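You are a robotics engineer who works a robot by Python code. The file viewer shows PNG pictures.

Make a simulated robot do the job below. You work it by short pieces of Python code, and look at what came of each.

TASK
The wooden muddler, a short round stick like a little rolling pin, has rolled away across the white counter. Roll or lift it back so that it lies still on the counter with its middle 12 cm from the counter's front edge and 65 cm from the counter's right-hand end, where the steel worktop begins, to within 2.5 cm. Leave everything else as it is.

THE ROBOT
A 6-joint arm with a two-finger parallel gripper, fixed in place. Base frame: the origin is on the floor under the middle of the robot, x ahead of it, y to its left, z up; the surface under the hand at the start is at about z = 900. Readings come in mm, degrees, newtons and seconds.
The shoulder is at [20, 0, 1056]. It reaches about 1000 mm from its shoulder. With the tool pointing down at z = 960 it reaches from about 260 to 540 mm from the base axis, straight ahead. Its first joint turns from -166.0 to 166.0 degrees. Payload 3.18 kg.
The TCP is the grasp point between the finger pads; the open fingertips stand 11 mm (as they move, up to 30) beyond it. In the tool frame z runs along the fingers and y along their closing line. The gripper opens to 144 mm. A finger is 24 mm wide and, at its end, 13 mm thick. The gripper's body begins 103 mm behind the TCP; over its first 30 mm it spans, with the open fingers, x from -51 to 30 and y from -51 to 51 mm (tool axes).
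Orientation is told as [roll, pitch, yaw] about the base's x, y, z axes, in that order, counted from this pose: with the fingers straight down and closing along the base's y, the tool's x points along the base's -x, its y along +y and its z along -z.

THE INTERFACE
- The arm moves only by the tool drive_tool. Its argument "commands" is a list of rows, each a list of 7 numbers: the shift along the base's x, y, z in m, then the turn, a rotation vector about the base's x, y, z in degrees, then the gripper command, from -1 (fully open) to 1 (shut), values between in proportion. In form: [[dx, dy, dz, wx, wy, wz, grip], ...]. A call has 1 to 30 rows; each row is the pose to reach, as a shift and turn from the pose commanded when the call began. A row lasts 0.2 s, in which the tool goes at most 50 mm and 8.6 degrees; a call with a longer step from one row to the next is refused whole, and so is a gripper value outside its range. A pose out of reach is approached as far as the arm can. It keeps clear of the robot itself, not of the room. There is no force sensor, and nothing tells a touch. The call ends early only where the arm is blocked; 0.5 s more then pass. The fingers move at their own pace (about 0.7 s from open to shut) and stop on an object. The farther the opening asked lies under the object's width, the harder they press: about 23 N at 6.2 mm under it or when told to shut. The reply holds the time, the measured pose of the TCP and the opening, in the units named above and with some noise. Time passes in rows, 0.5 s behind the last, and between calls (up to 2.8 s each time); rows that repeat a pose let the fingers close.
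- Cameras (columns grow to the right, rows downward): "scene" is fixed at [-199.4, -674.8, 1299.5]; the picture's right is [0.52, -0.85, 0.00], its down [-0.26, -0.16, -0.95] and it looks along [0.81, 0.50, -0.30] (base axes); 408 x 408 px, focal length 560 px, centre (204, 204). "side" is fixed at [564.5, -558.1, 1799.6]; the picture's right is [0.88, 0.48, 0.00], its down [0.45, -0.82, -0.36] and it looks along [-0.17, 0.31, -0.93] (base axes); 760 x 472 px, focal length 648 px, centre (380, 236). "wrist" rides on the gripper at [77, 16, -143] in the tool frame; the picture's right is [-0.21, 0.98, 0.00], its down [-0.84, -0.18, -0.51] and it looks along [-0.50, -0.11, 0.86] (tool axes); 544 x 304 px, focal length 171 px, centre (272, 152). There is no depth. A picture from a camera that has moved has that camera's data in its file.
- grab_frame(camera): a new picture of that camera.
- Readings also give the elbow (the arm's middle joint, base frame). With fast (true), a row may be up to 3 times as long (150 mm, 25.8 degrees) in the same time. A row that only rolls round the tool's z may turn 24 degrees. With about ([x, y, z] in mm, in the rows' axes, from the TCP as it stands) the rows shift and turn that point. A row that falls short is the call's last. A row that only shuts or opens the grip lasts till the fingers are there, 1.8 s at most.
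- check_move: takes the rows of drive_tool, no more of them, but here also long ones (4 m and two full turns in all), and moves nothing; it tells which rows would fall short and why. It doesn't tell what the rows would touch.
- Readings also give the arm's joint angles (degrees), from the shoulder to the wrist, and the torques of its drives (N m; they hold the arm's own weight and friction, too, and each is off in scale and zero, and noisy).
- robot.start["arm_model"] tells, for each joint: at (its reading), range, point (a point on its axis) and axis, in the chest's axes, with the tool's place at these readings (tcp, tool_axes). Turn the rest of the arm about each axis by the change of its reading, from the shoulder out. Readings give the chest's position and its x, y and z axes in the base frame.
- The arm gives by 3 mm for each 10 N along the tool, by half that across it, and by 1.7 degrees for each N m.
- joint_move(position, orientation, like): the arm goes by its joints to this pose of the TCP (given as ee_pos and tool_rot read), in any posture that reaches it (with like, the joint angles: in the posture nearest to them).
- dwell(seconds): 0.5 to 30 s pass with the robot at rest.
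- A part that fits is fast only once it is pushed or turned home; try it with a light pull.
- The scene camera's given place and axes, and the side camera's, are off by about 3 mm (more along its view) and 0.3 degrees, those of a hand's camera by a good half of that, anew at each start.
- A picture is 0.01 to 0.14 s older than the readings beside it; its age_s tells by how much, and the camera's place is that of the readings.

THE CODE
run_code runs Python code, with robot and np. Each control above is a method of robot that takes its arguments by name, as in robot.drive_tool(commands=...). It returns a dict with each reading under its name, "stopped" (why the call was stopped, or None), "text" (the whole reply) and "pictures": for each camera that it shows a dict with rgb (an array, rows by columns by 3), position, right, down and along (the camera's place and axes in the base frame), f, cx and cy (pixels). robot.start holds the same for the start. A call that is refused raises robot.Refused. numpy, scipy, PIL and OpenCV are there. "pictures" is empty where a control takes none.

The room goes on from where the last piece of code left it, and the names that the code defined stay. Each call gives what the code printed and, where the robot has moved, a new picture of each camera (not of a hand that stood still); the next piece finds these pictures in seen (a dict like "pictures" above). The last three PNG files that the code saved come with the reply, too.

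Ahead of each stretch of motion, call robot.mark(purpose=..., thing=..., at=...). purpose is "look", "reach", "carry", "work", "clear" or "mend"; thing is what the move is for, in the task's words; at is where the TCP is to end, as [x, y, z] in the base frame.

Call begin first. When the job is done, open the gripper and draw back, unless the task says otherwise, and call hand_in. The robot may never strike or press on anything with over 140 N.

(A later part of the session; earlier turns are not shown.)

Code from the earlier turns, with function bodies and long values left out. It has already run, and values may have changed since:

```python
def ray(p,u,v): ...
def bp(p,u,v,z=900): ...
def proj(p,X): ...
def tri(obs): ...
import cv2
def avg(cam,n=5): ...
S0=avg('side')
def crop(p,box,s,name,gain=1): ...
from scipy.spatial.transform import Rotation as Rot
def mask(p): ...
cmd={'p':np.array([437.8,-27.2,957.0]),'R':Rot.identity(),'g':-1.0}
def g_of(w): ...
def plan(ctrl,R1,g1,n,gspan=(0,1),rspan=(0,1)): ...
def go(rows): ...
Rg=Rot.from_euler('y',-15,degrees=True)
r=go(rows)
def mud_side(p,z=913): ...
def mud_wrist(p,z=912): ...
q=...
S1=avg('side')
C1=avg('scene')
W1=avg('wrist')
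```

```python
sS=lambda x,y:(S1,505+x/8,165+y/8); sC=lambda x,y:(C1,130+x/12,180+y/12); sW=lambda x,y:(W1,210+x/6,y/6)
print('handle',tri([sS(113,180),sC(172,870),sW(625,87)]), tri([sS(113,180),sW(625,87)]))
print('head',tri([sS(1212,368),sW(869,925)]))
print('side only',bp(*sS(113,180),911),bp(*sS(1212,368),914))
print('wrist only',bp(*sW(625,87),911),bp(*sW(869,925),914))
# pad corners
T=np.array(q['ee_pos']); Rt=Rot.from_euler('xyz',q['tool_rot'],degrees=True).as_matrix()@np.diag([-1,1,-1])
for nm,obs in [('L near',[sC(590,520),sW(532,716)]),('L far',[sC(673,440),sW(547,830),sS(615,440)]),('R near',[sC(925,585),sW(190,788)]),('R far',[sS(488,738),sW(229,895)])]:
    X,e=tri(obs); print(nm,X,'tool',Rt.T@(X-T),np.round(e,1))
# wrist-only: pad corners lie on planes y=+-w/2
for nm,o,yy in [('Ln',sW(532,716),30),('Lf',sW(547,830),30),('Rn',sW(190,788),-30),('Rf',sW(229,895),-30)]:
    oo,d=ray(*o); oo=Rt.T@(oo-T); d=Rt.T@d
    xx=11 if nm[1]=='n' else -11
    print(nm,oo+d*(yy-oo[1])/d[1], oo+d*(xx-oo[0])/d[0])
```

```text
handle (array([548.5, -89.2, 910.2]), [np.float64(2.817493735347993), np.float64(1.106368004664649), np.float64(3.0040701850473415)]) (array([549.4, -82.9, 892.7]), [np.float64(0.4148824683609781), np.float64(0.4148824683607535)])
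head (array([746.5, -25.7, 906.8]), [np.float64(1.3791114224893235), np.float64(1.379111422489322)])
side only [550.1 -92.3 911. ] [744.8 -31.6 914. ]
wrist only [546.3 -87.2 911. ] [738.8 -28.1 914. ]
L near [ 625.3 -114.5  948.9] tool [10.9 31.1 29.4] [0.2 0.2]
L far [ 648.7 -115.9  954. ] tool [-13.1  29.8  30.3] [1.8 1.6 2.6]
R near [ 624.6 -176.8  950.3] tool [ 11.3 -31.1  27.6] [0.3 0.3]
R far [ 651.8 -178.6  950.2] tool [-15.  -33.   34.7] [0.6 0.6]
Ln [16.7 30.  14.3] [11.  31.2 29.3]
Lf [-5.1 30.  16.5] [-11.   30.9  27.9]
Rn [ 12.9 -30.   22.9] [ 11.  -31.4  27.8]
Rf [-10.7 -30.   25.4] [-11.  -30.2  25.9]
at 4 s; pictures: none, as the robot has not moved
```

```python
Rg2=Rot.from_euler('z',17.3,degrees=True)*Rg
grasp=[644.2,-59.5,934.5]
rows=plan([[630,-95,992],[630,-62,1002],[635,-62,985],grasp],Rg2,g_of(60),9,rspan=(0,0.65))
for x in rows: print(cmd['p']+np.array(x[:3])*1000,np.array(x[3:6]))
ck=robot.check_move(commands=rows)['text'];print(ck)
assert 'every row' in ck
robot.mark(purpose='reach',thing='wooden muddler',at=grasp)
r=go(rows)
```

```text
[ 629.1 -139.5  981.5] [ 0.  -0.   1.3]
[ 629.4 -127.1  984.5] [ 0.  -0.   3.9]
[ 629.7 -110.3  988.3] [ 0.  -0.   7.3]
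[630.5 -90.7 991.3] [ 0.  -0.  11.2]
[632.9 -71.  987.2] [ 0.  -0.  15.4]
[637.2 -62.5 970.3] [ 0.  -0.  17.3]
[640.6 -60.5 953.6] [ 0.  -0.  17.3]
[643.  -59.8 941. ] [ 0.  -0.  17.3]
[644.2 -59.5 934.5] [ 0.  -0.  17.3]
every row is in reach
t: 6.4
ee_pos: [643.4, -57.9, 933.4]
tool_rot: [-0.2, -15.1, 17.3]
gripper_width: 59.7
joint angles: [8.0, 36.4, 0.0, 88.1, 9.5, 42.1, -31.6]
joint torques: [0.32, -28.15, -0.54, -7.34, 0.57, -0.47, -0.21]
elbow: [281.0, -34.7, 1349.2]
joints allow a turn about the tool's z of: [200.0, -140.0]
chest position: [-0.7, 1.2, 1056.0]
chest axes: [[1.0, 0.0, 0.0], [0.0, 1.0, 0.0], [0.0, 0.0, 1.0]]
stopped None cmd [644.2 -59.5 934.5]
at 6 s; pictures: scene, wrist, side
```

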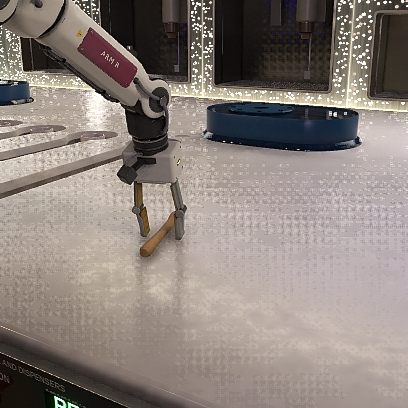

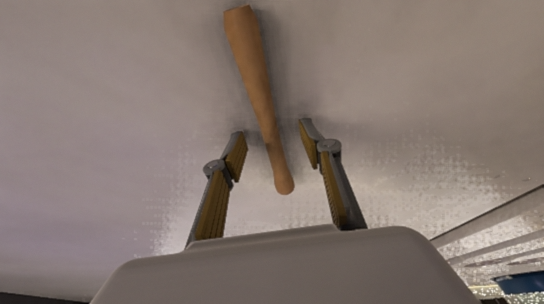

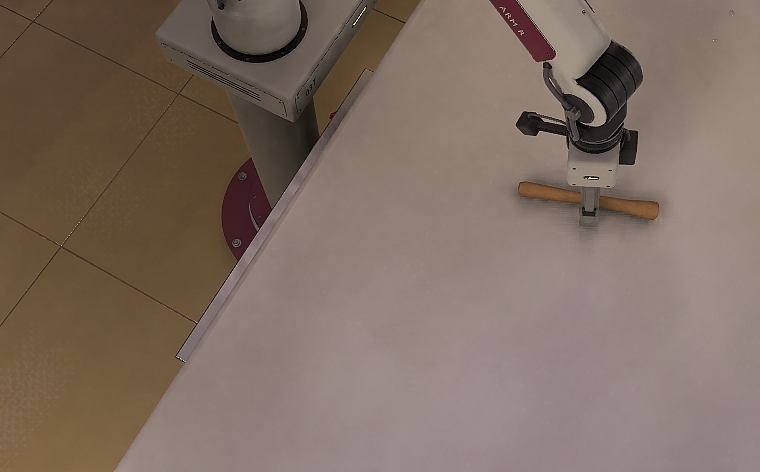

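```python
robot.mark(purpose='reach',thing='wooden muddler',at=grasp)
r=go([[0,0,0,0,0,0,1.0]])
Wg=avg('wrist',3);Sg=avg('side',3);Cg=avg('scene',3)
crop(Wg,(190,0,370,210),5,'a.png',1.2)
crop(Cg,(125,190,205,270),12,'b.png',1.2)
```

```text
t: 7.5
ee_pos: [643.3, -57.8, 933.1]
tool_rot: [-0.2, -15.1, 17.3]
gripper_width: 18.3
joint angles: [8.0, 36.4, 0.0, 88.2, 9.5, 42.0, -31.6]
joint torques: [0.44, -28.52, -0.42, -7.84, 0.53, -0.37, -0.18]
elbow: [281.0, -34.7, 1349.2]
joints allow a turn about the tool's z of: [200.0, -140.0]
chest position: [-0.7, 1.2, 1056.0]
chest axes: [[1.0, 0.0, 0.0], [0.0, 1.0, 0.0], [0.0, 0.0, 1.0]]
stopped None cmd [644.2 -59.5 934.5]
at 8 s; pictures: scene, wrist, side, a.png, b.png
```

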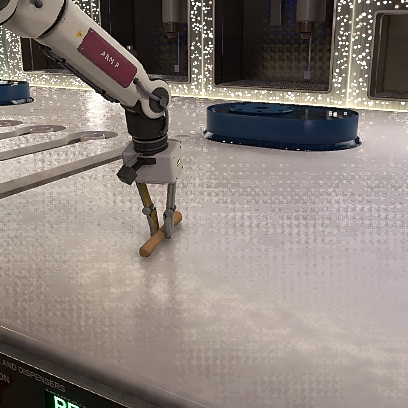

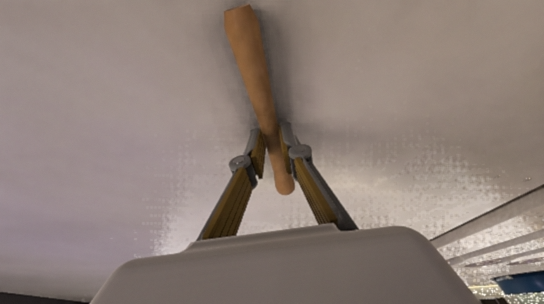

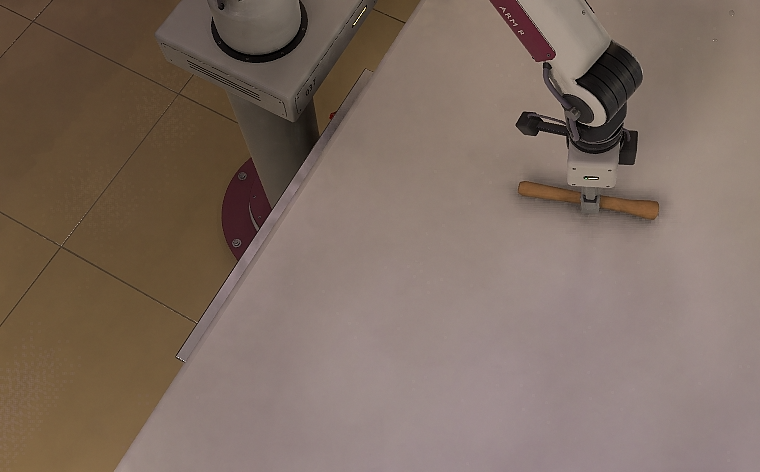

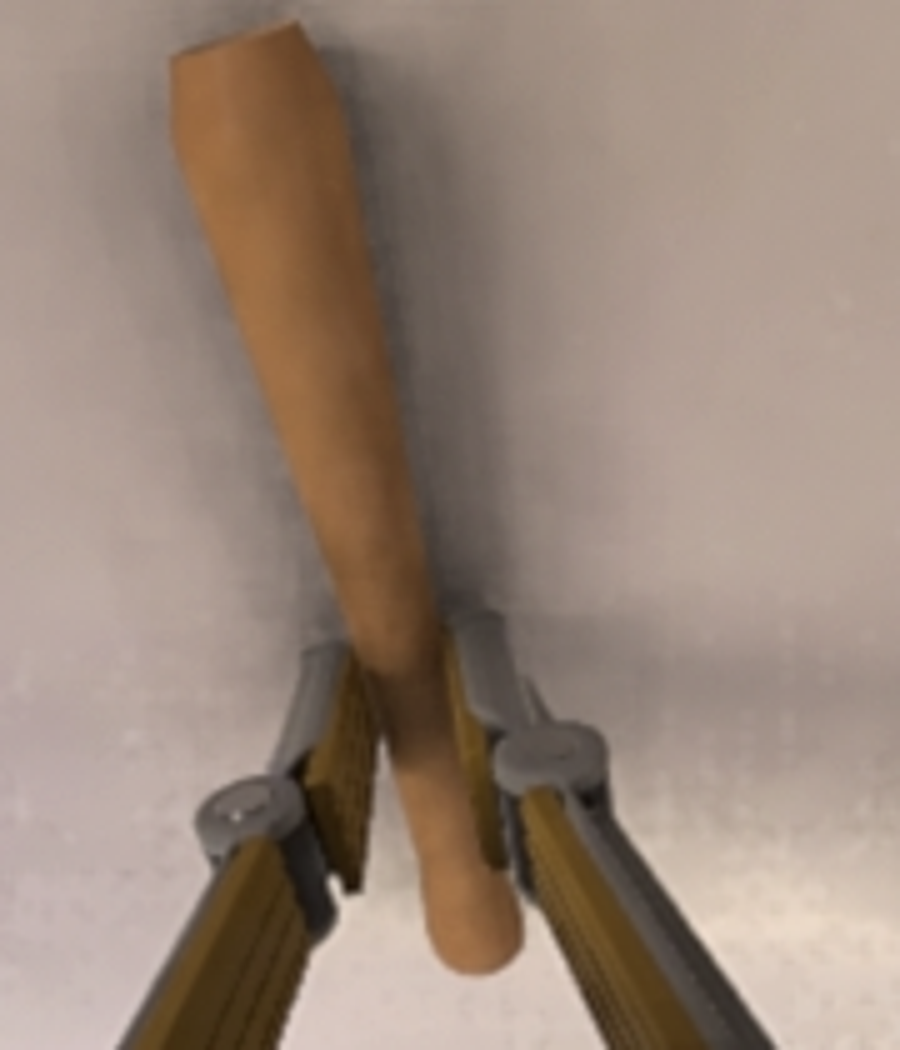

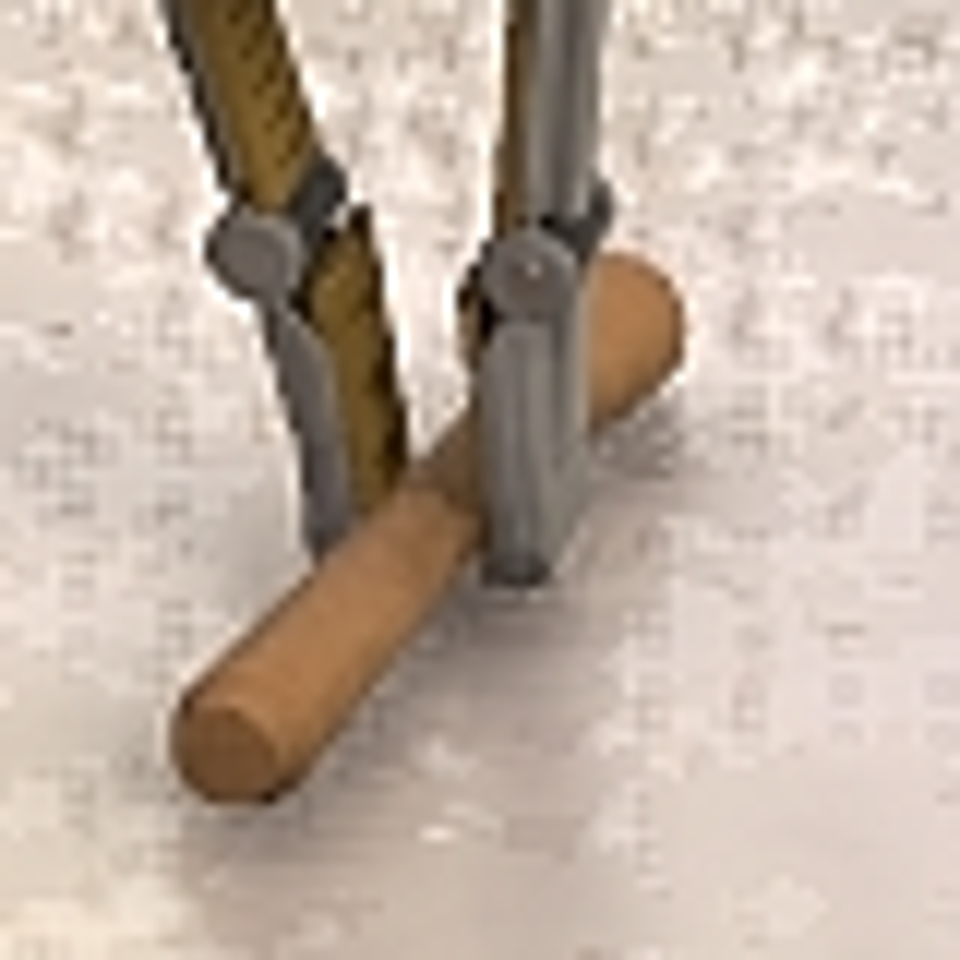

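```python
crop(W1,(0,200,140,304),9,'a.png',1.4)
crop(Wg,(0,220,140,304),9,'b.png',1.6)
for uv in [(0,238),(3,238),(0,245),(3,262),(50,269),(100,279)]: print('W1',uv,bp(W1,*uv))
for uv in [(0,290),(40,296),(85,303)]: print('Wg',uv,bp(Wg,*uv))
for uv in [(0,0),(0,100),(0,150),(0,200),(0,220)]: print('W1 border',uv,bp(W1,*uv))
```

```text
W1 (0, 238) [ 847.  -928.5  900. ]
W1 (3, 238) [ 849.3 -922.4  900. ]
W1 (0, 245) [ 884.  -988.5  900. ]
W1 (3, 262) [ 1003.6 -1169.7   900. ]
W1 (50, 269) [ 1132.  -1145.8   900. ]
W1 (100, 279) [ 1362.2 -1156.9   900. ]
Wg (0, 290) [ 1551.8 -1111.1   900. ]
Wg (40, 296) [ 1770.2 -1129.1   900. ]
Wg (85, 303) [ 2176.  -1169.8   900. ]
W1 border (0, 0) [ 484.3 -340.6  900. ]
W1 border (0, 100) [ 550.5 -448.   900. ]
W1 border (0, 150) [ 609.3 -543.2  900. ]
W1 border (0, 200) [ 708.7 -704.4  900. ]
W1 border (0, 220) [ 770.9 -805.2  900. ]
at 8 s; pictures: a.png, b.png
```

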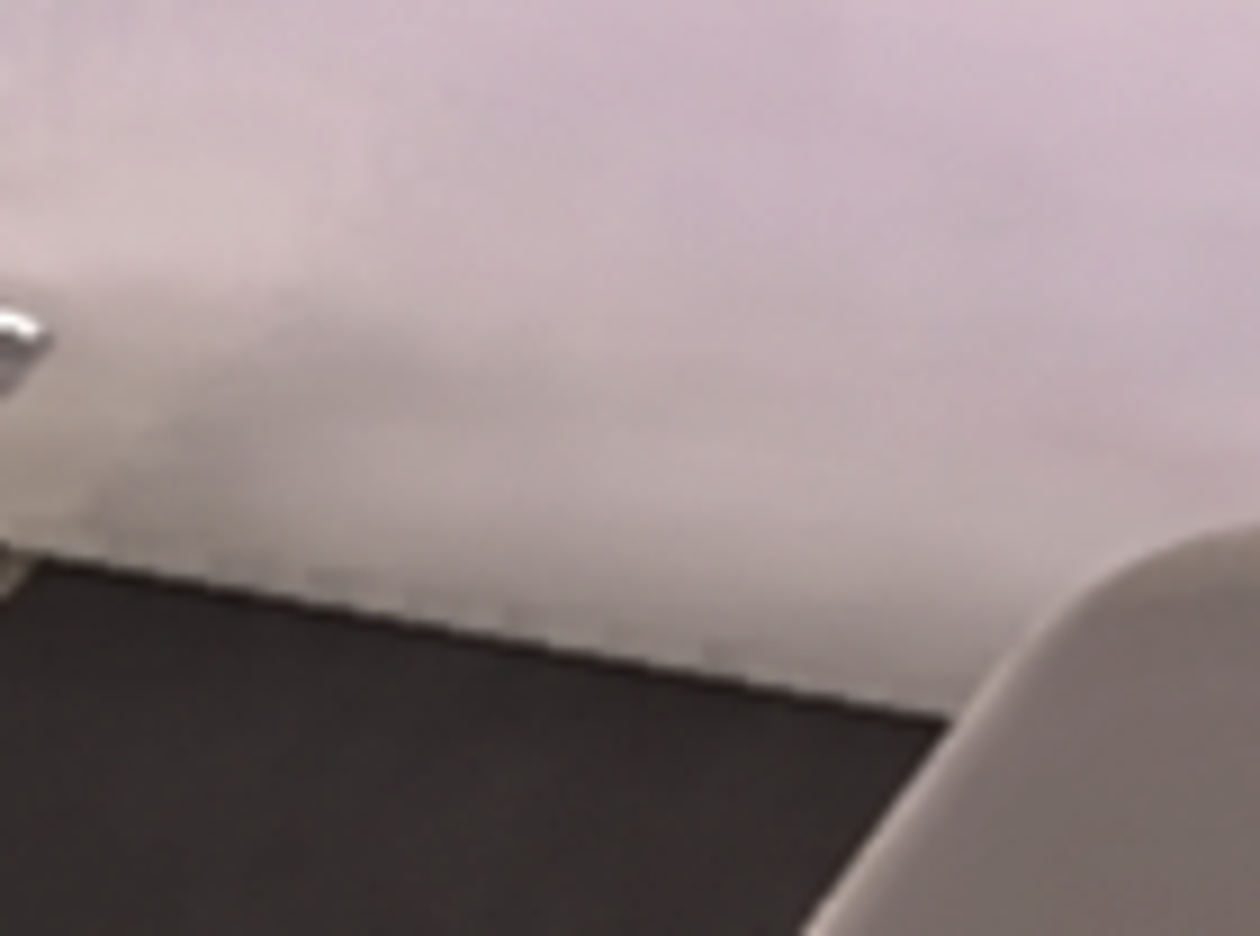

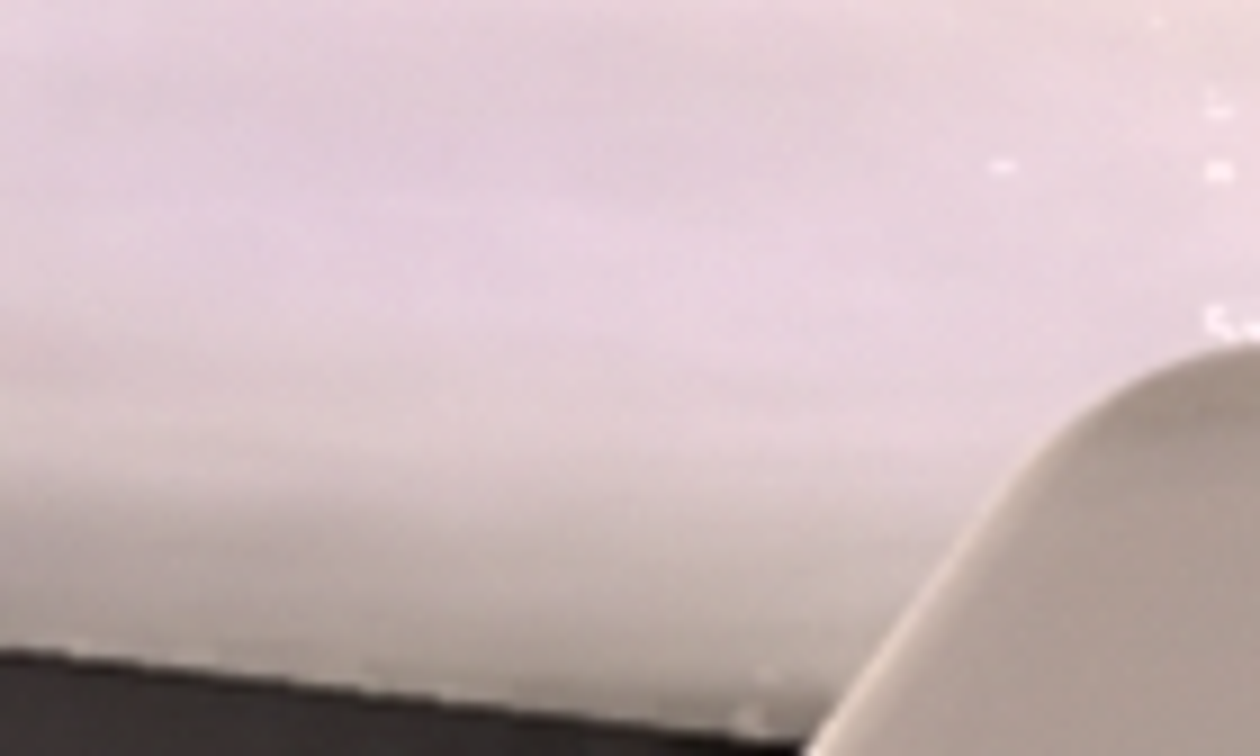

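```python
Rh=Rot.from_euler('z',-45,degrees=True)*Rg
hover=[378,-478,1050]
rows=plan([[642,-60,1060],[520,-300,1075],hover],Rh,1.0,19,rspan=(0.06,1))
ck=robot.check_move(commands=rows)['text'];print(ck)
assert 'every row' in ck
robot.mark(purpose='carry',thing='wooden muddler',at=hover)
r=go(rows)
```

```text
every row is in reach
t: 11.9
ee_pos: [378.1, -477.4, 1052.1]
tool_rot: [-0.2, -15.1, -44.9]
gripper_width: 18.3
joint angles: [54.1, 25.1, 0.0, 86.3, 2.7, 53.7, -10.4]
joint torques: [0.93, -25.04, -0.51, -8.39, 0.52, -0.46, -0.18]
elbow: [138.5, -164.7, 1393.2]
joints allow a turn about the tool's z of: [180.0, -160.0]
chest position: [-0.7, 1.2, 1056.0]
chest axes: [[1.0, 0.0, 0.0], [0.0, 1.0, 0.0], [0.0, 0.0, 1.0]]
stopped None cmd [ 378. -478. 1050.]
at 12 s; pictures: scene, wrist, side
```

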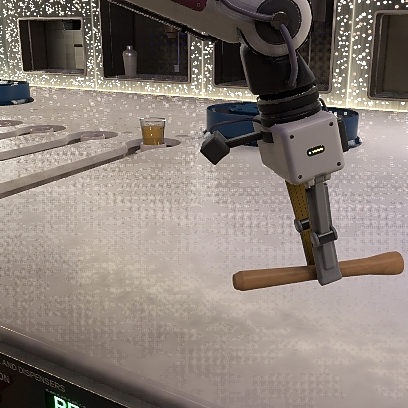

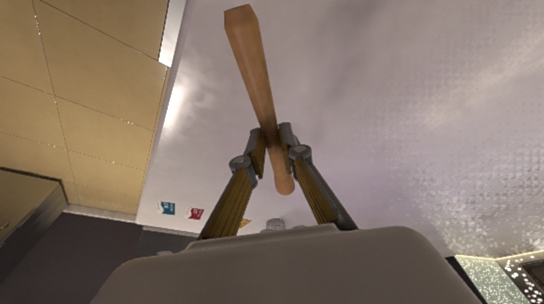

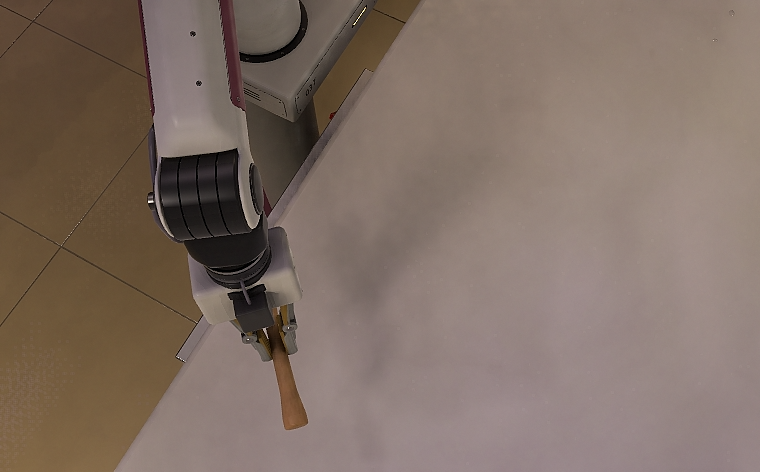

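```python
Wh=avg('wrist',8);Sh=avg('side',3);Ch=avg('scene',3)
print({k:v for k,v in Wh.items() if k!='rgb'})
crop(Wh,(0,0,544,304),3,'a.png',1.3)
crop(Wh,(110,180,230,270),12,'b.png',1.5)
crop(Wh,(40,160,320,290),5,'c.png',1.9)
```

```text
{'position': array([ 310.7, -388. , 1169.7]), 'right': array([0.8, 0.5, 0.1]), 'down': array([ 0.4, -0.6,  0.7]), 'along': array([ 0.4, -0.6, -0.7]), 'f': 170.7, 'cx': 272.0, 'cy': 152.0, 'age_s': 0.022}
at 12 s; pictures: a.png, b.png, c.png
```

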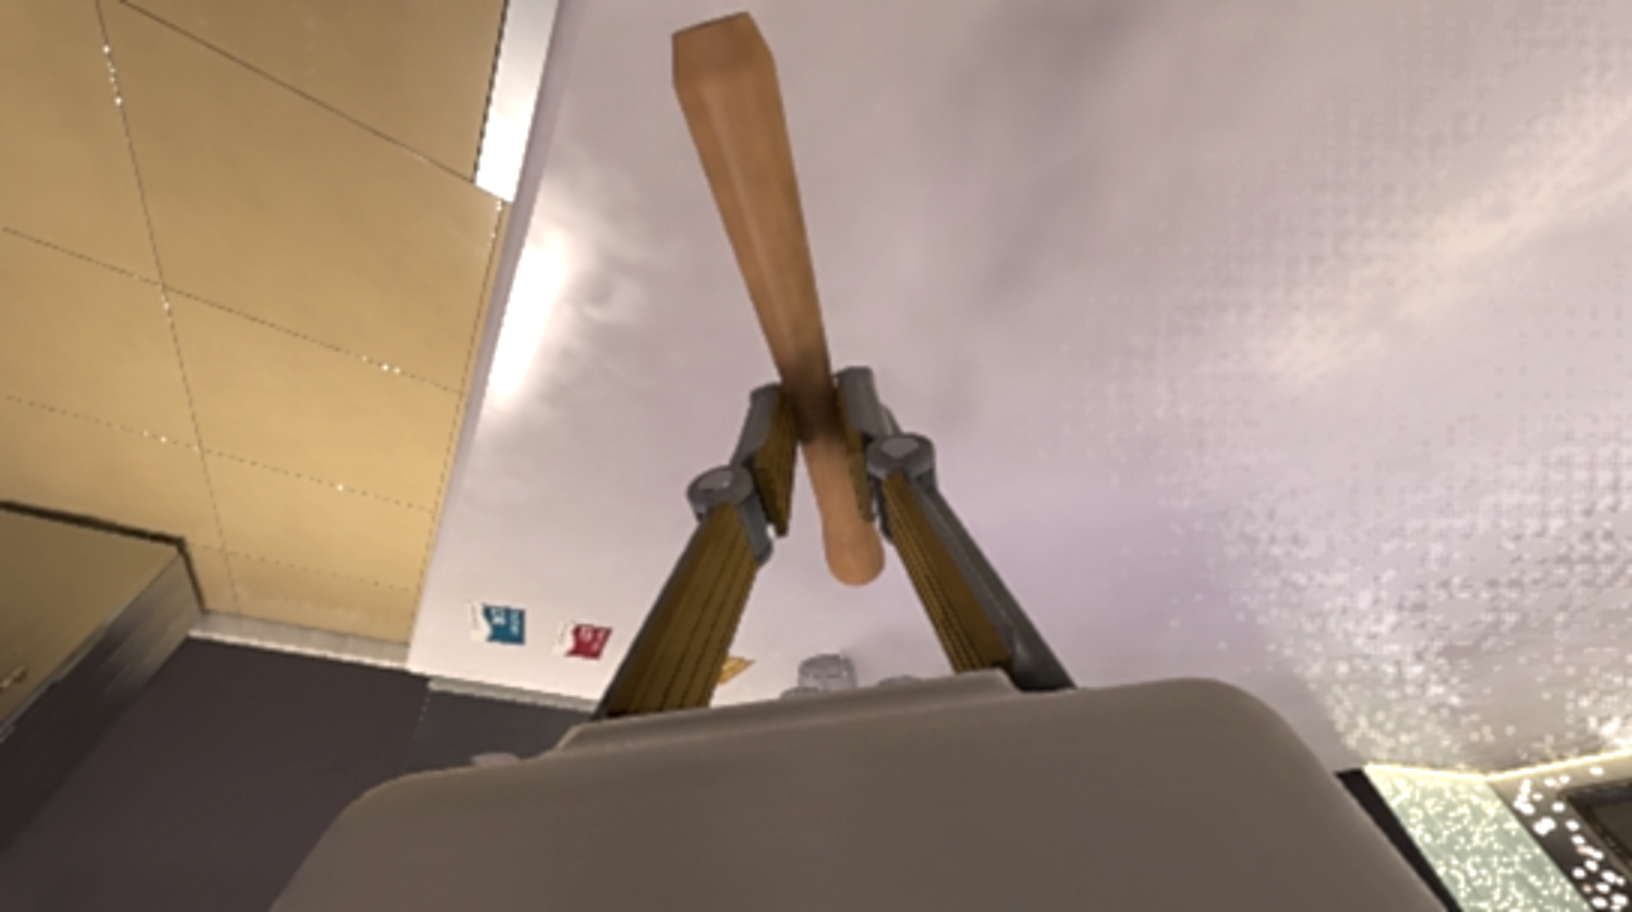

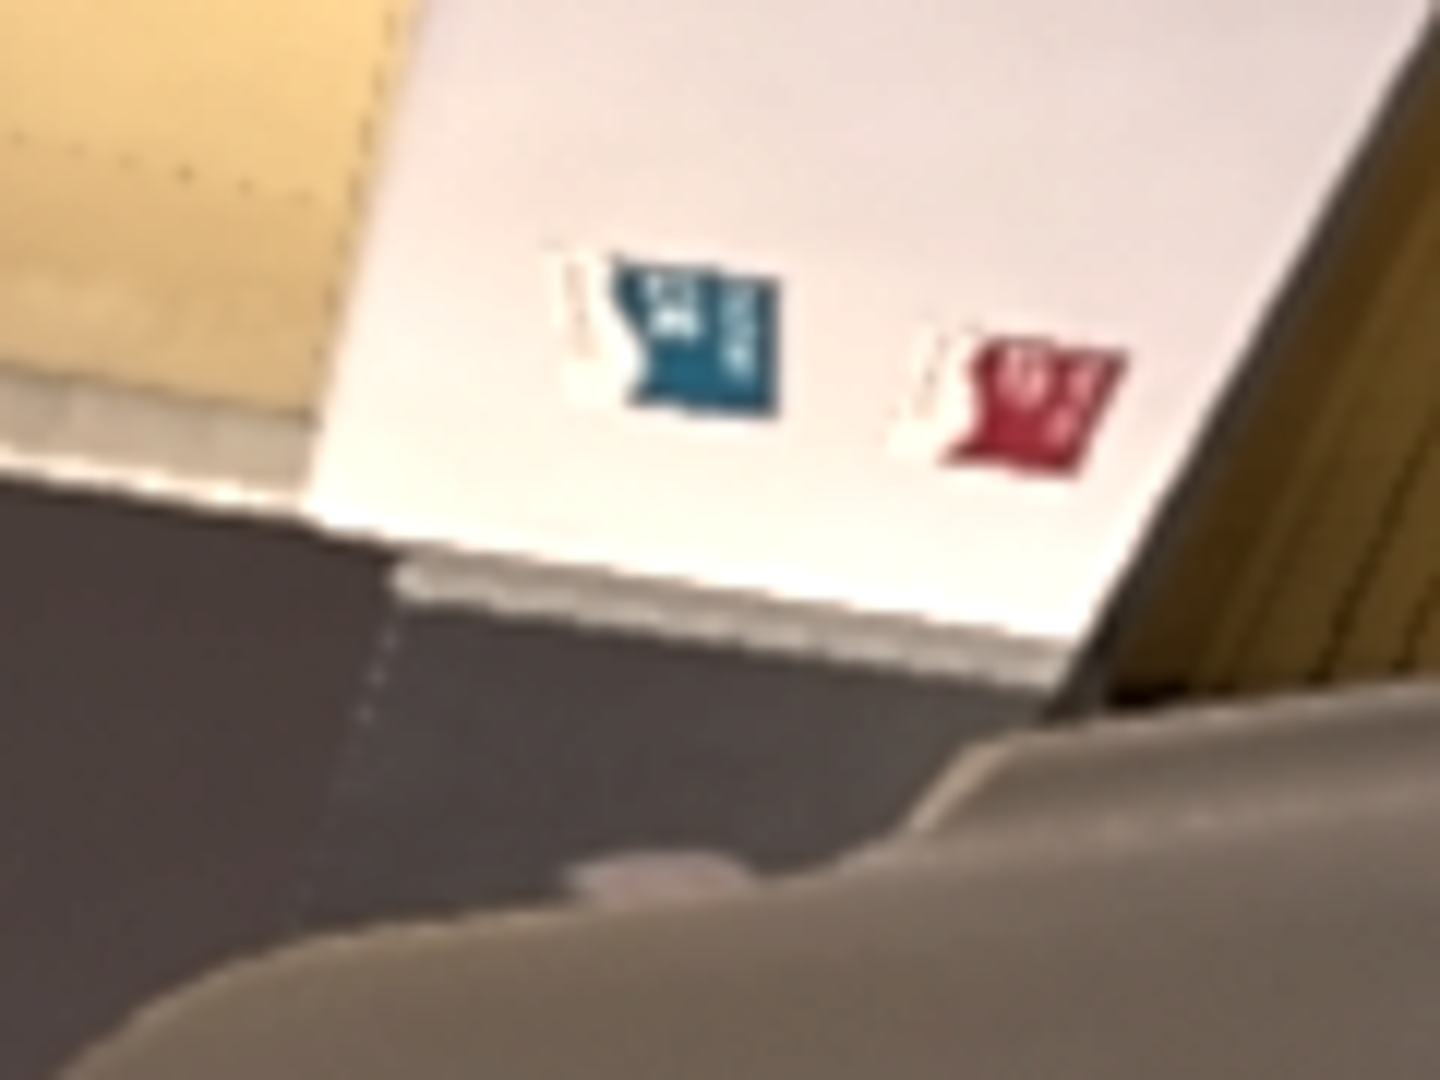

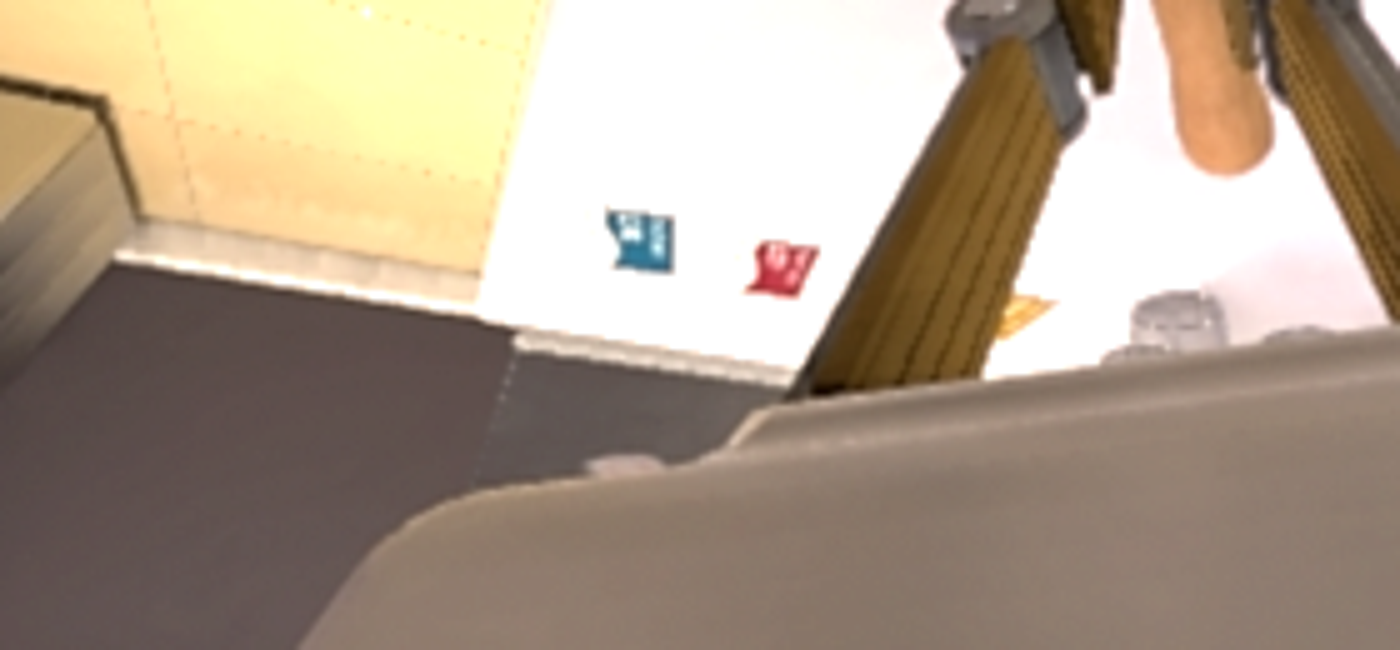

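```python
from scipy.ndimage import map_coordinates, gaussian_filter1d
def edge_v(p,u,v0,v1,ch=None,first=False):
    g=p['rgb'].astype(float).mean(2) if ch is None else p['rgb'][...,ch].astype(float)
    c=g[v0:v1,u]; d=-np.diff(c)
    i=np.argmax(d) if not first else next(k for k in range(1,len(d)-1) if d[k]>12 and d[k]>=d[k+1])
    i=min(max(i,1),len(d)-2); ww=np.clip(d[i-1:i+2],0,None)
    return v0+1+ (ww*np.arange(i-1,i+2)).sum()/ww.sum()
E=[]
for u in list(range(138,198,4)):
    v=223+(u-136)*0.165
    ve=edge_v(Wh,u,int(v)-4,int(v)+5,first=True); X=bp(Wh,u+.5,ve); E.append((u+.5,ve)); print(u,round(ve,2),X)
print(Wh['rgb'][220:238,165].mean(1))
print('far part, W1')
E1=[]
for u in range(8,100,12):
    ve=edge_v(W1,u,255,290); E1.append((u+.5,ve)); print(u,round(ve,2),bp(W1,u+.5,ve))
E2=[]
for u in range(4,76,12):
    ve=edge_v(Wg,u,284,304); E2.append((u+.5,ve)); print('Wg',u,round(ve,2),bp(Wg,u+.5,ve))
print('Wh far',bp(Wh,447,257),bp(Wh,454,256))
print('front edge')
F=[]
for v in range(75,215,15):
    u0=int(171-(v-67)*0.222); a=Wh['rgb'][v,u0-6:u0+7].astype(float); c=a[:,2]/a[:,0]; d=np.diff(c); i=np.argmax(d); i=min(max(i,1),len(d)-2); ww=np.clip(d[i-1:i+2],0,None)
    ue=u0-6+1+(ww*np.arange(i-1,i+2)).sum()/ww.sum(); F.append((ue,v+.5)); print(v,round(ue,1),bp(Wh,ue,v+.5),bp(Wh,ue,v+.5,893))
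print('panel corner',tri([(Wh,474/3,183/3),(S0,100+530/7,320+258/7)]))
```

```text
138 224.42 [  260.7 -1154.6   900. ]
142 225.2 [  273.2 -1156.1   900. ]
146 225.2 [  285.2 -1150.3   900. ]
150 225.93 [  298.1 -1151.4   900. ]
154 226.6 [  311.1 -1151.8   900. ]
158 227.1 [  324.1 -1150.6   900. ]
162 227.85 [  337.8 -1151.9   900. ]
166 228.19 [  351.  -1149.2   900. ]
170 229.03 [  365.3 -1151.3   900. ]
174 229.62 [  379.4 -1151.    900. ]
178 230.15 [  393.7 -1150.1   900. ]
182 230.87 [  408.6 -1151.1   900. ]
186 231.25 [  423.  -1148.6   900. ]
190 232.04 [  438.7 -1150.3   900. ]
194 232.85 [  454.8 -1152.3   900. ]
[169.3 170.3 171.  171.3 172.3 174.  179.3 175.  116.   98.3 101.3 112.3
  99.3  57.3  42.7  46.   46.3  47.3]
far part, W1
8 262.21 [ 1011.7 -1159.    900. ]
20 264.28 [ 1044.3 -1156.9   900. ]
32 266.36 [ 1079.7 -1155.    900. ]
44 268.76 [ 1121.5 -1157.6   900. ]
56 271.08 [ 1166.3 -1159.1   900. ]
68 273.18 [ 1212.4 -1157.1   900. ]
80 275.27 [ 1263.1 -1155.    900. ]
92 277.37 [ 1318.7 -1152.6   900. ]
Wg 4 292.4 [ 1614.8 -1149.5   900. ]
Wg 16 294.05 [ 1674.7 -1153.2   900. ]
Wg 28 295.29 [ 1729.  -1147.4   900. ]
Wg 40 296.95 [ 1803.1 -1151.6   900. ]
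Wg 52 298.25 [ 1873.2 -1146.6   900. ]
Wg 64 299.68 [ 1956.9 -1144.5   900. ]
Wh far [2168.5 -867.1  900. ] [2190.5 -830.5  900. ]
front edge
75 170.0 [ 249.2 -548.9  900. ] [ 247.6 -553.1  893. ]
90 166.0 [ 248.7 -576.9  900. ] [ 247.1 -581.8  893. ]
105 162.9 [ 249.3 -607.8  900. ] [ 247.7 -613.5  893. ]
120 159.0 [ 248.8 -643.8  900. ] [ 247.2 -650.4  893. ]
135 155.9 [ 249.5 -684.4  900. ] [ 247.9 -692.1  893. ]
150 152.0 [ 249.  -732.6  900. ] [ 247.4 -741.5  893. ]
165 148.9 [ 249.7 -788.5  900. ] [ 248.1 -798.9  893. ]
180 145.0 [ 249.2 -856.2  900. ] [ 247.6 -868.4  893. ]
195 140.9 [ 248.  -938.9  900. ] [ 246.4 -953.2  893. ]
210 137.7 [  248.9 -1040.6   900. ] [  247.3 -1057.5   893. ]
panel corner (array([ 225.8, -550.5,  873.4]), [np.float64(2.372793338556017), np.float64(2.3727933385560838)])
at 12 s; pictures: none, as the robot has not moved
```

```python
place=[369.5,-499.5,934.0]
rows=plan([[370,-499,1020],[369.5,-499.5,980],[369.5,-499.5,936]],Rh,1.0,8)
last=list(rows[-1]); last[2]-=0.002; rows.append(last)
ck=robot.check_move(commands=rows)['text'];print(ck)
assert 'every row' in ck
robot.mark(purpose='carry',thing='wooden muddler',at=place)
r=go(rows)
Wp=avg('wrist',5);Sp=avg('side',3);Cp=avg('scene',3)
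crop(Wp,(0,0,544,304),3,'a.png',1.2)
crop(Cp,(200,270,408,408),6,'b.png',1.2)
```

```text
every row is in reach
t: 14.2
ee_pos: [369.4, -498.8, 933.9]
tool_rot: [-0.2, -15.0, -45.1]
gripper_width: 18.3
joint angles: [56.2, 33.7, 0.0, 93.2, 4.4, 38.5, -14.2]
joint torques: [0.25, -27.68, -0.57, -7.15, 0.49, -0.52, -0.19]
elbow: [158.6, -206.9, 1363.5]
joints allow a turn about the tool's z of: [180.0, -150.0]
chest position: [-0.7, 1.2, 1056.0]
chest axes: [[1.0, 0.0, 0.0], [0.0, 1.0, 0.0], [0.0, 0.0, 1.0]]
stopped None cmd [ 369.5 -499.5  934. ]
at 14 s; pictures: scene, wrist, side, a.png, b.png
```

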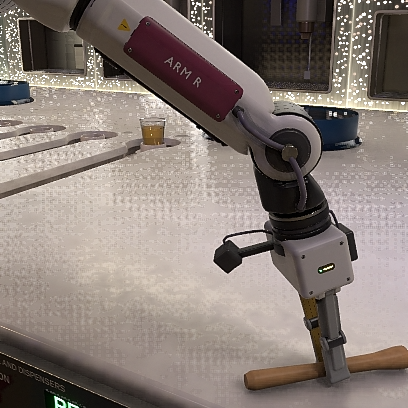

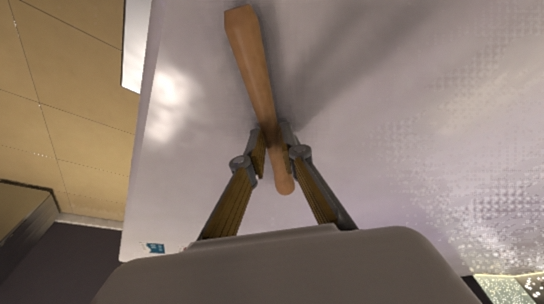

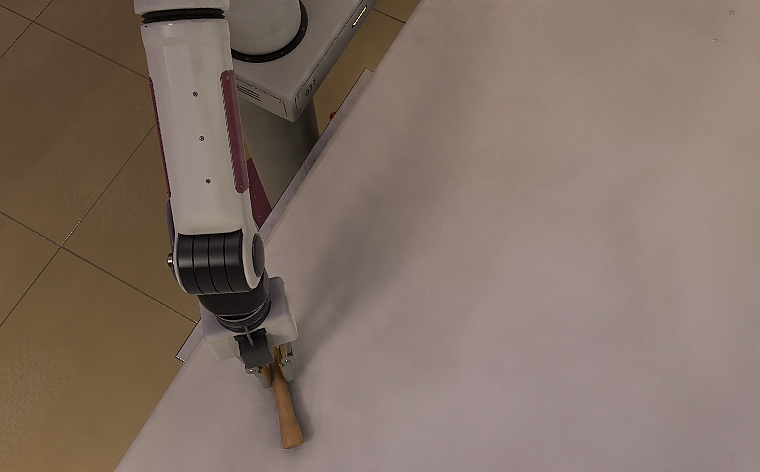

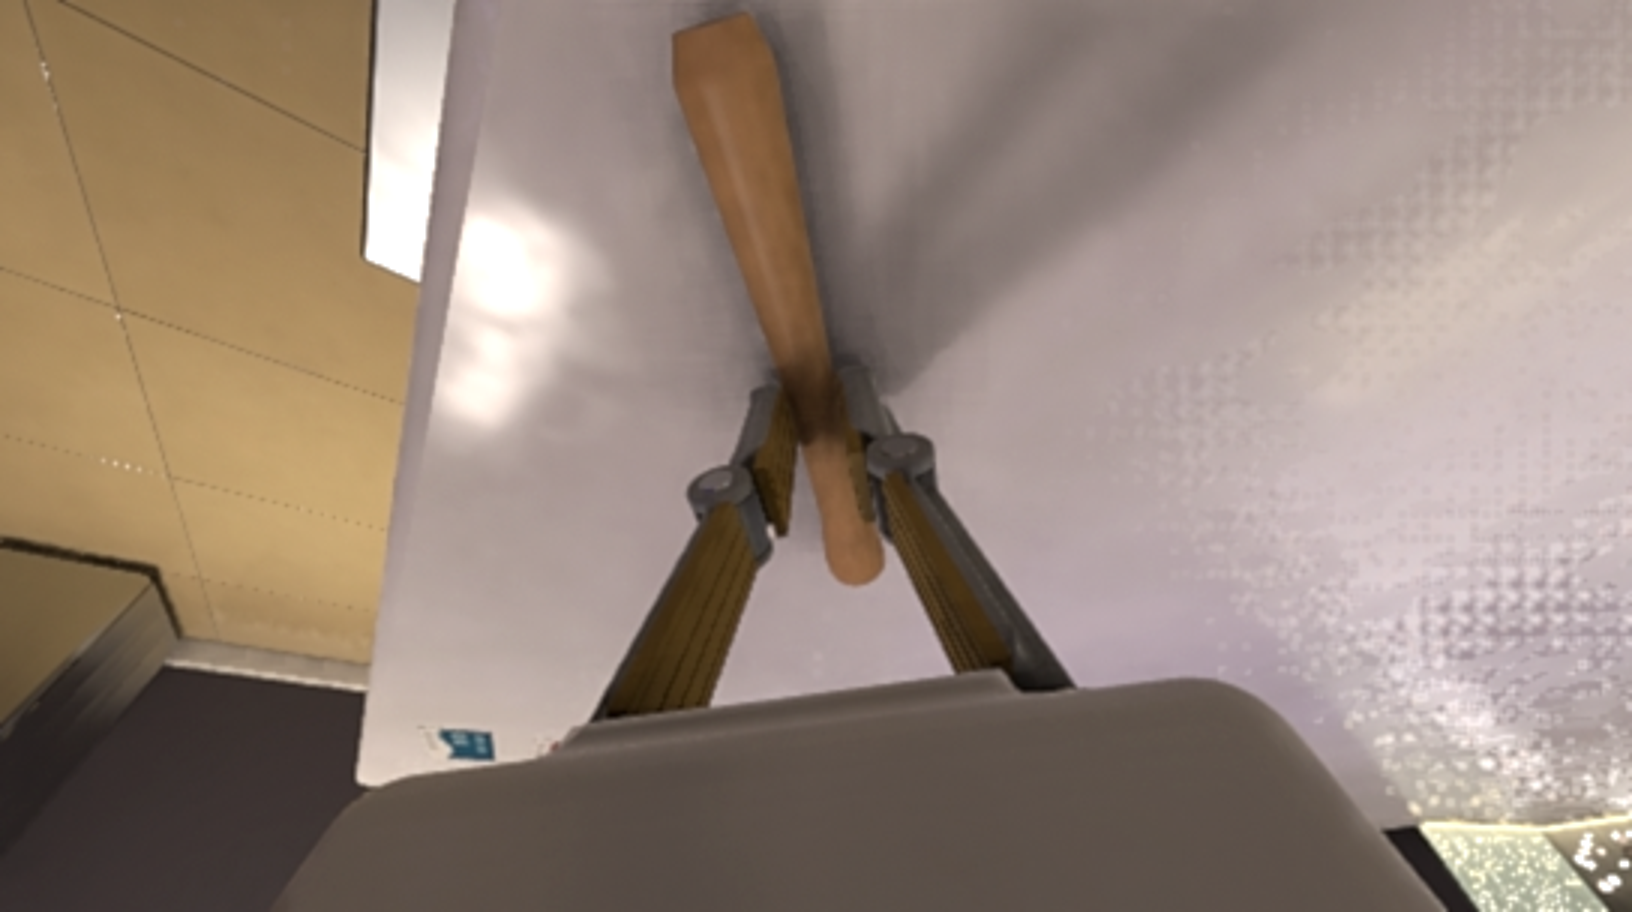

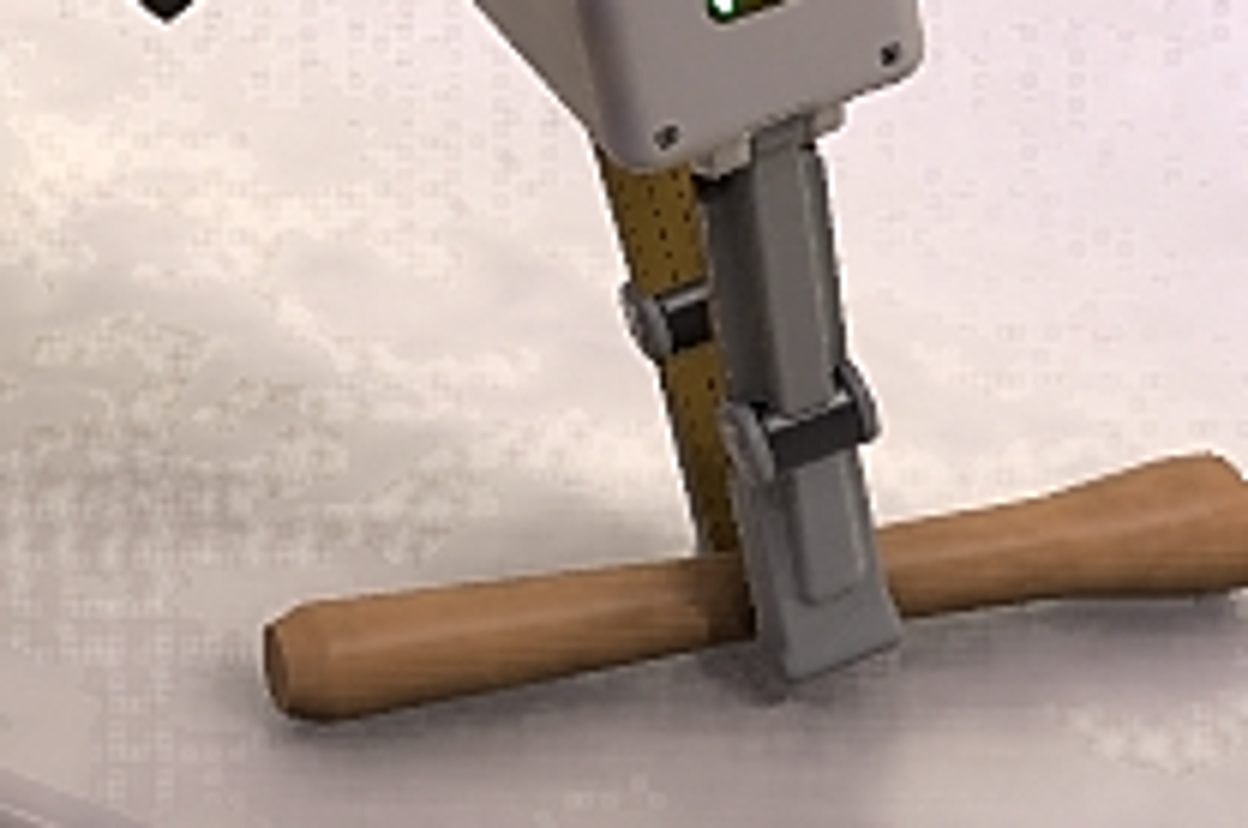

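```python
for u in (121,123,125):
    ve=edge_v(Wp,u,256,266); print(u,ve,bp(Wp,u+.5,ve))
def cen(p,box):
    a=p['rgb'][box[1]:box[3],box[0]:box[2]].astype(float); w=np.clip(a[...,2]-a[...,0]-5,0,None)
    vv,uu=np.mgrid[box[1]:box[3],box[0]:box[2]]; return (w*(uu+.5)).sum()/w.sum(),(w*(vv+.5)).sum()/w.sum()
c1=cen(Wh,(155,196,180,220));c2=cen(Wp,(140,238,170,257))
print('blue card',tri([(Wh,*c1),(Wp,*c2)]),bp(Wh,*c1),bp(Wp,*c2))
hA=tri([(Cp,200+276/6,270+665/6),(Wp,711/3,25/3)]);print('handle',hA)
print('head',tri([(Sp,293,445),(Wp,856/3,560/3)]), bp(Sp,293,445,914))
```

```text
121 261.654501216545 [  257.6 -1159.7   900. ]
123 262.08169014084507 [  262.8 -1163.3   900. ]
125 262.1090909090909 [  267.9 -1161.8   900. ]
blue card (array([ 329.1, -986.7,  901.3]), [np.float64(0.0708399637143654), np.float64(0.07083996371432283)]) [ 329.2 -989.6  900. ] [ 329.2 -991.8  900. ]
handle (array([ 297.5, -427. ,  913.2]), [np.float64(0.07377201801674395), np.float64(0.07377201801673126)])
head (array([ 442.9, -572.4,  913.4]), [np.float64(0.3130223236138674), np.float64(0.31302232361383914)]) [ 443.2 -572.2  914. ]
at 14 s; pictures: none, as the robot has not moved
```

```python
robot.mark(purpose='clear',thing='wooden muddler',at=[369.5,-499.5,933.2])
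r=go([[0,0,-0.0008,0,0,0,g_of(w)] for w in (12,17,22,28,38,56)])
print(mud_wrist(Wp,913),mud_wrist(robot.grab_frame(camera='wrist')['pictures']['wrist'],913))
```

```text
t: 15.9
ee_pos: [370.2, -499.7, 932.9]
tool_rot: [-0.2, -15.0, -45.1]
gripper_width: 55.7
joint angles: [56.2, 33.7, 0.0, 93.4, 4.5, 38.3, -14.3]
joint torques: [0.43, -27.64, -0.36, -7.43, 0.42, -0.47, -0.2]
elbow: [158.0, -207.7, 1361.0]
joints allow a turn about the tool's z of: [180.0, -150.0]
chest position: [-0.7, 1.2, 1056.0]
chest axes: [[1.0, 0.0, 0.0], [0.0, 1.0, 0.0], [0.0, 0.0, 1.0]]
stopped None cmd [ 369.5 -499.5  933.2]
(array([ 297.3, -426.8]), array([ 457.8, -589.5]), np.float64(-45.4)) (array([ 298.2, -427.3]), array([ 457.7, -587.8]), np.float64(-45.2))
at 16 s; pictures: scene, wrist, side
```

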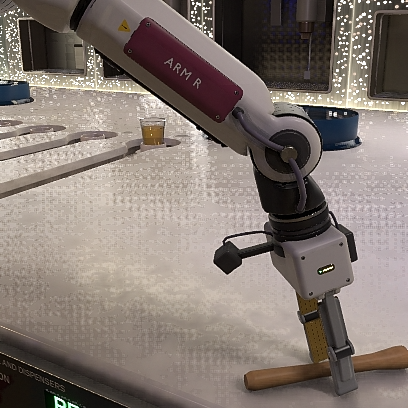

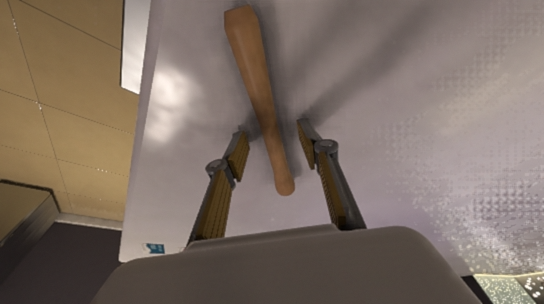

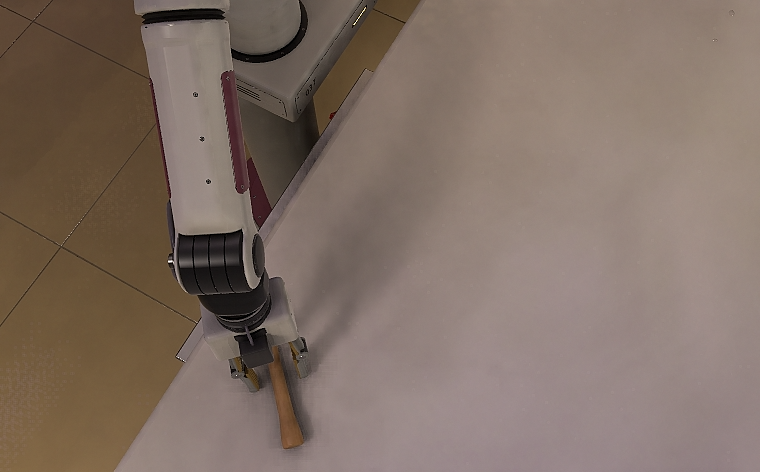

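```python
up=[345,-470,1065]
rows=plan([[366,-496,1000],up],Rh,-1.0,7,gspan=(0.1,0.9))
ck=robot.check_move(commands=rows)['text'];print(ck)
assert 'every row' in ck
robot.mark(purpose='clear',thing='wooden muddler',at=up)
r=go(rows)
Ca=avg('scene',3);Wa=avg('wrist',3)
print(mud_wrist(Wa,913))
```

```text
every row is in reach
t: 17.8
ee_pos: [344.3, -469.8, 1065.3]
tool_rot: [-0.1, -15.0, -45.0]
gripper_width: 144.0
joint angles: [56.7, 20.9, 0.0, 90.6, 3.6, 53.8, -13.4]
joint torques: [0.89, -23.62, -0.32, -7.83, 0.44, -0.41, -0.2]
elbow: [119.8, -145.6, 1411.0]
joints allow a turn about the tool's z of: [180.0, -160.0]
chest position: [-0.7, 1.2, 1056.0]
chest axes: [[1.0, 0.0, 0.0], [0.0, 1.0, 0.0], [0.0, 0.0, 1.0]]
stopped None cmd [ 345. -470. 1065.]
(array([ 297.1, -425.2]), array([ 450.7, -578.9]), np.float64(-45.0))
at 18 s; pictures: scene, wrist, side
```

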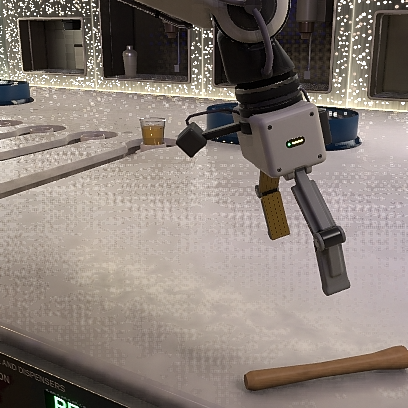

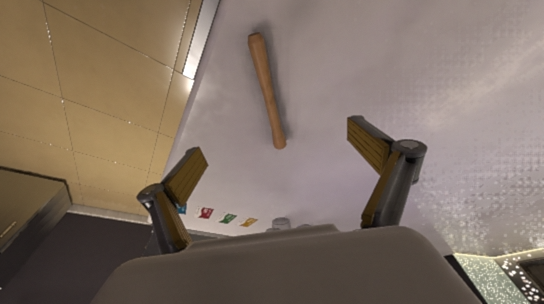

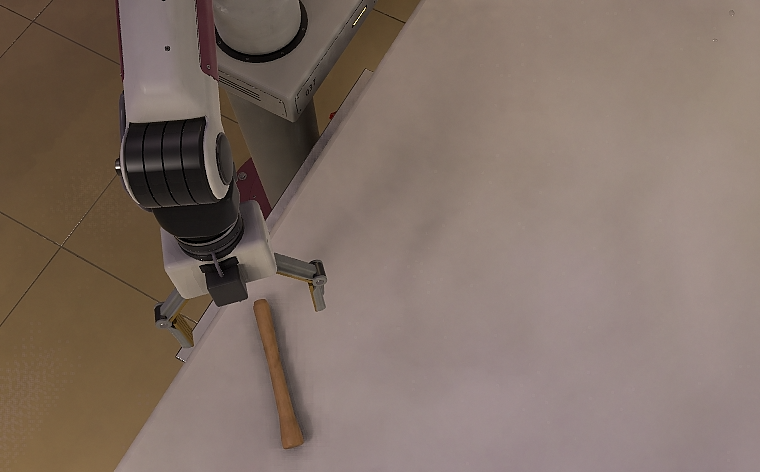

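```python
def ends_side(p):
    m=mask(p); k=np.zeros_like(m); k[285:465,240:330]=True; m&=k
    n,lab,st,ce=cv2.connectedComponentsWithStats(m.astype(np.uint8)); i=1+np.argmax(st[1:,4]); vv,uu=np.nonzero(lab==i)
    pts=np.array([bp(p,u+.5,v+.5,913) for u,v in zip(uu,vv)])[:,:2]
    c=pts.mean(0); d=np.linalg.svd(pts-c,full_matrices=False)[2][0]; s=(pts-c)@d
    return c+d*(s.min()+s.max())/2, np.ptp(s)
print(ends_side(seen['side']))
robot.dwell(seconds=3)
print(ends_side(robot.grab_frame(camera='side')['pictures']['side']))
Wb=avg('wrist',5);print(mud_wrist(Wb,913))
for u in (196,204,212): 
    ve=edge_v(Wb,u,226,239,first=True); print(u,ve,bp(Wb,u+.5,ve))
```

```text
(array([ 373.2, -500.7]), np.float64(206.3920102847352))
(array([ 373.2, -500.7]), np.float64(206.39162880661232))
(array([ 297.3, -425.4]), array([ 450.5, -578.7]), np.float64(-45.0))
196 230.97413793103448 [  430.3 -1153.5   900. ]
204 232.06167400881057 [  462.8 -1151.5   900. ]
212 233.19642857142858 [  496.6 -1149.9   900. ]
at 21 s; pictures: scene, wrist, side
```

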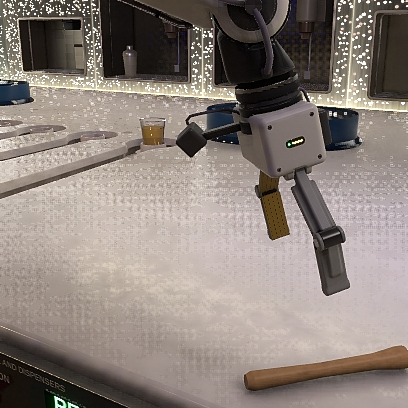

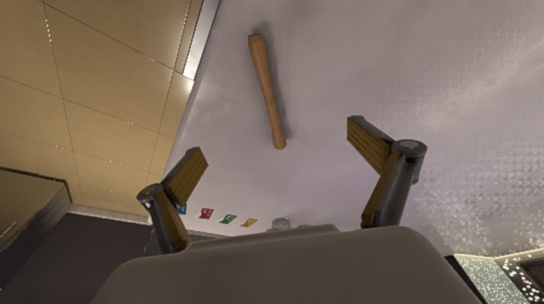

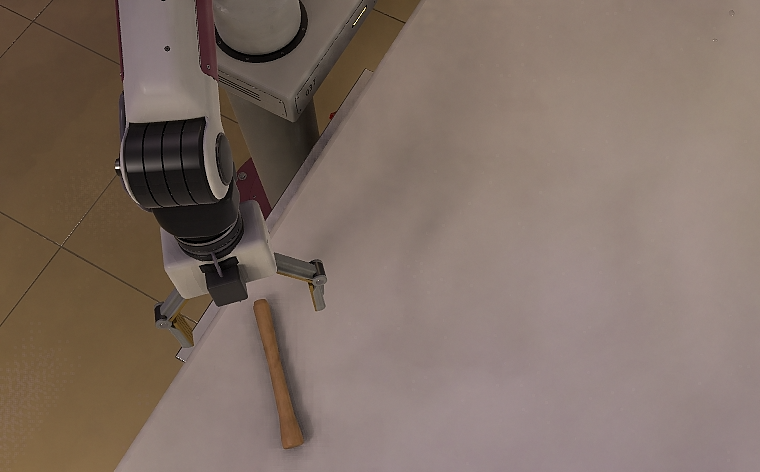

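Request:
hand_in()

```text
Handed in.
```

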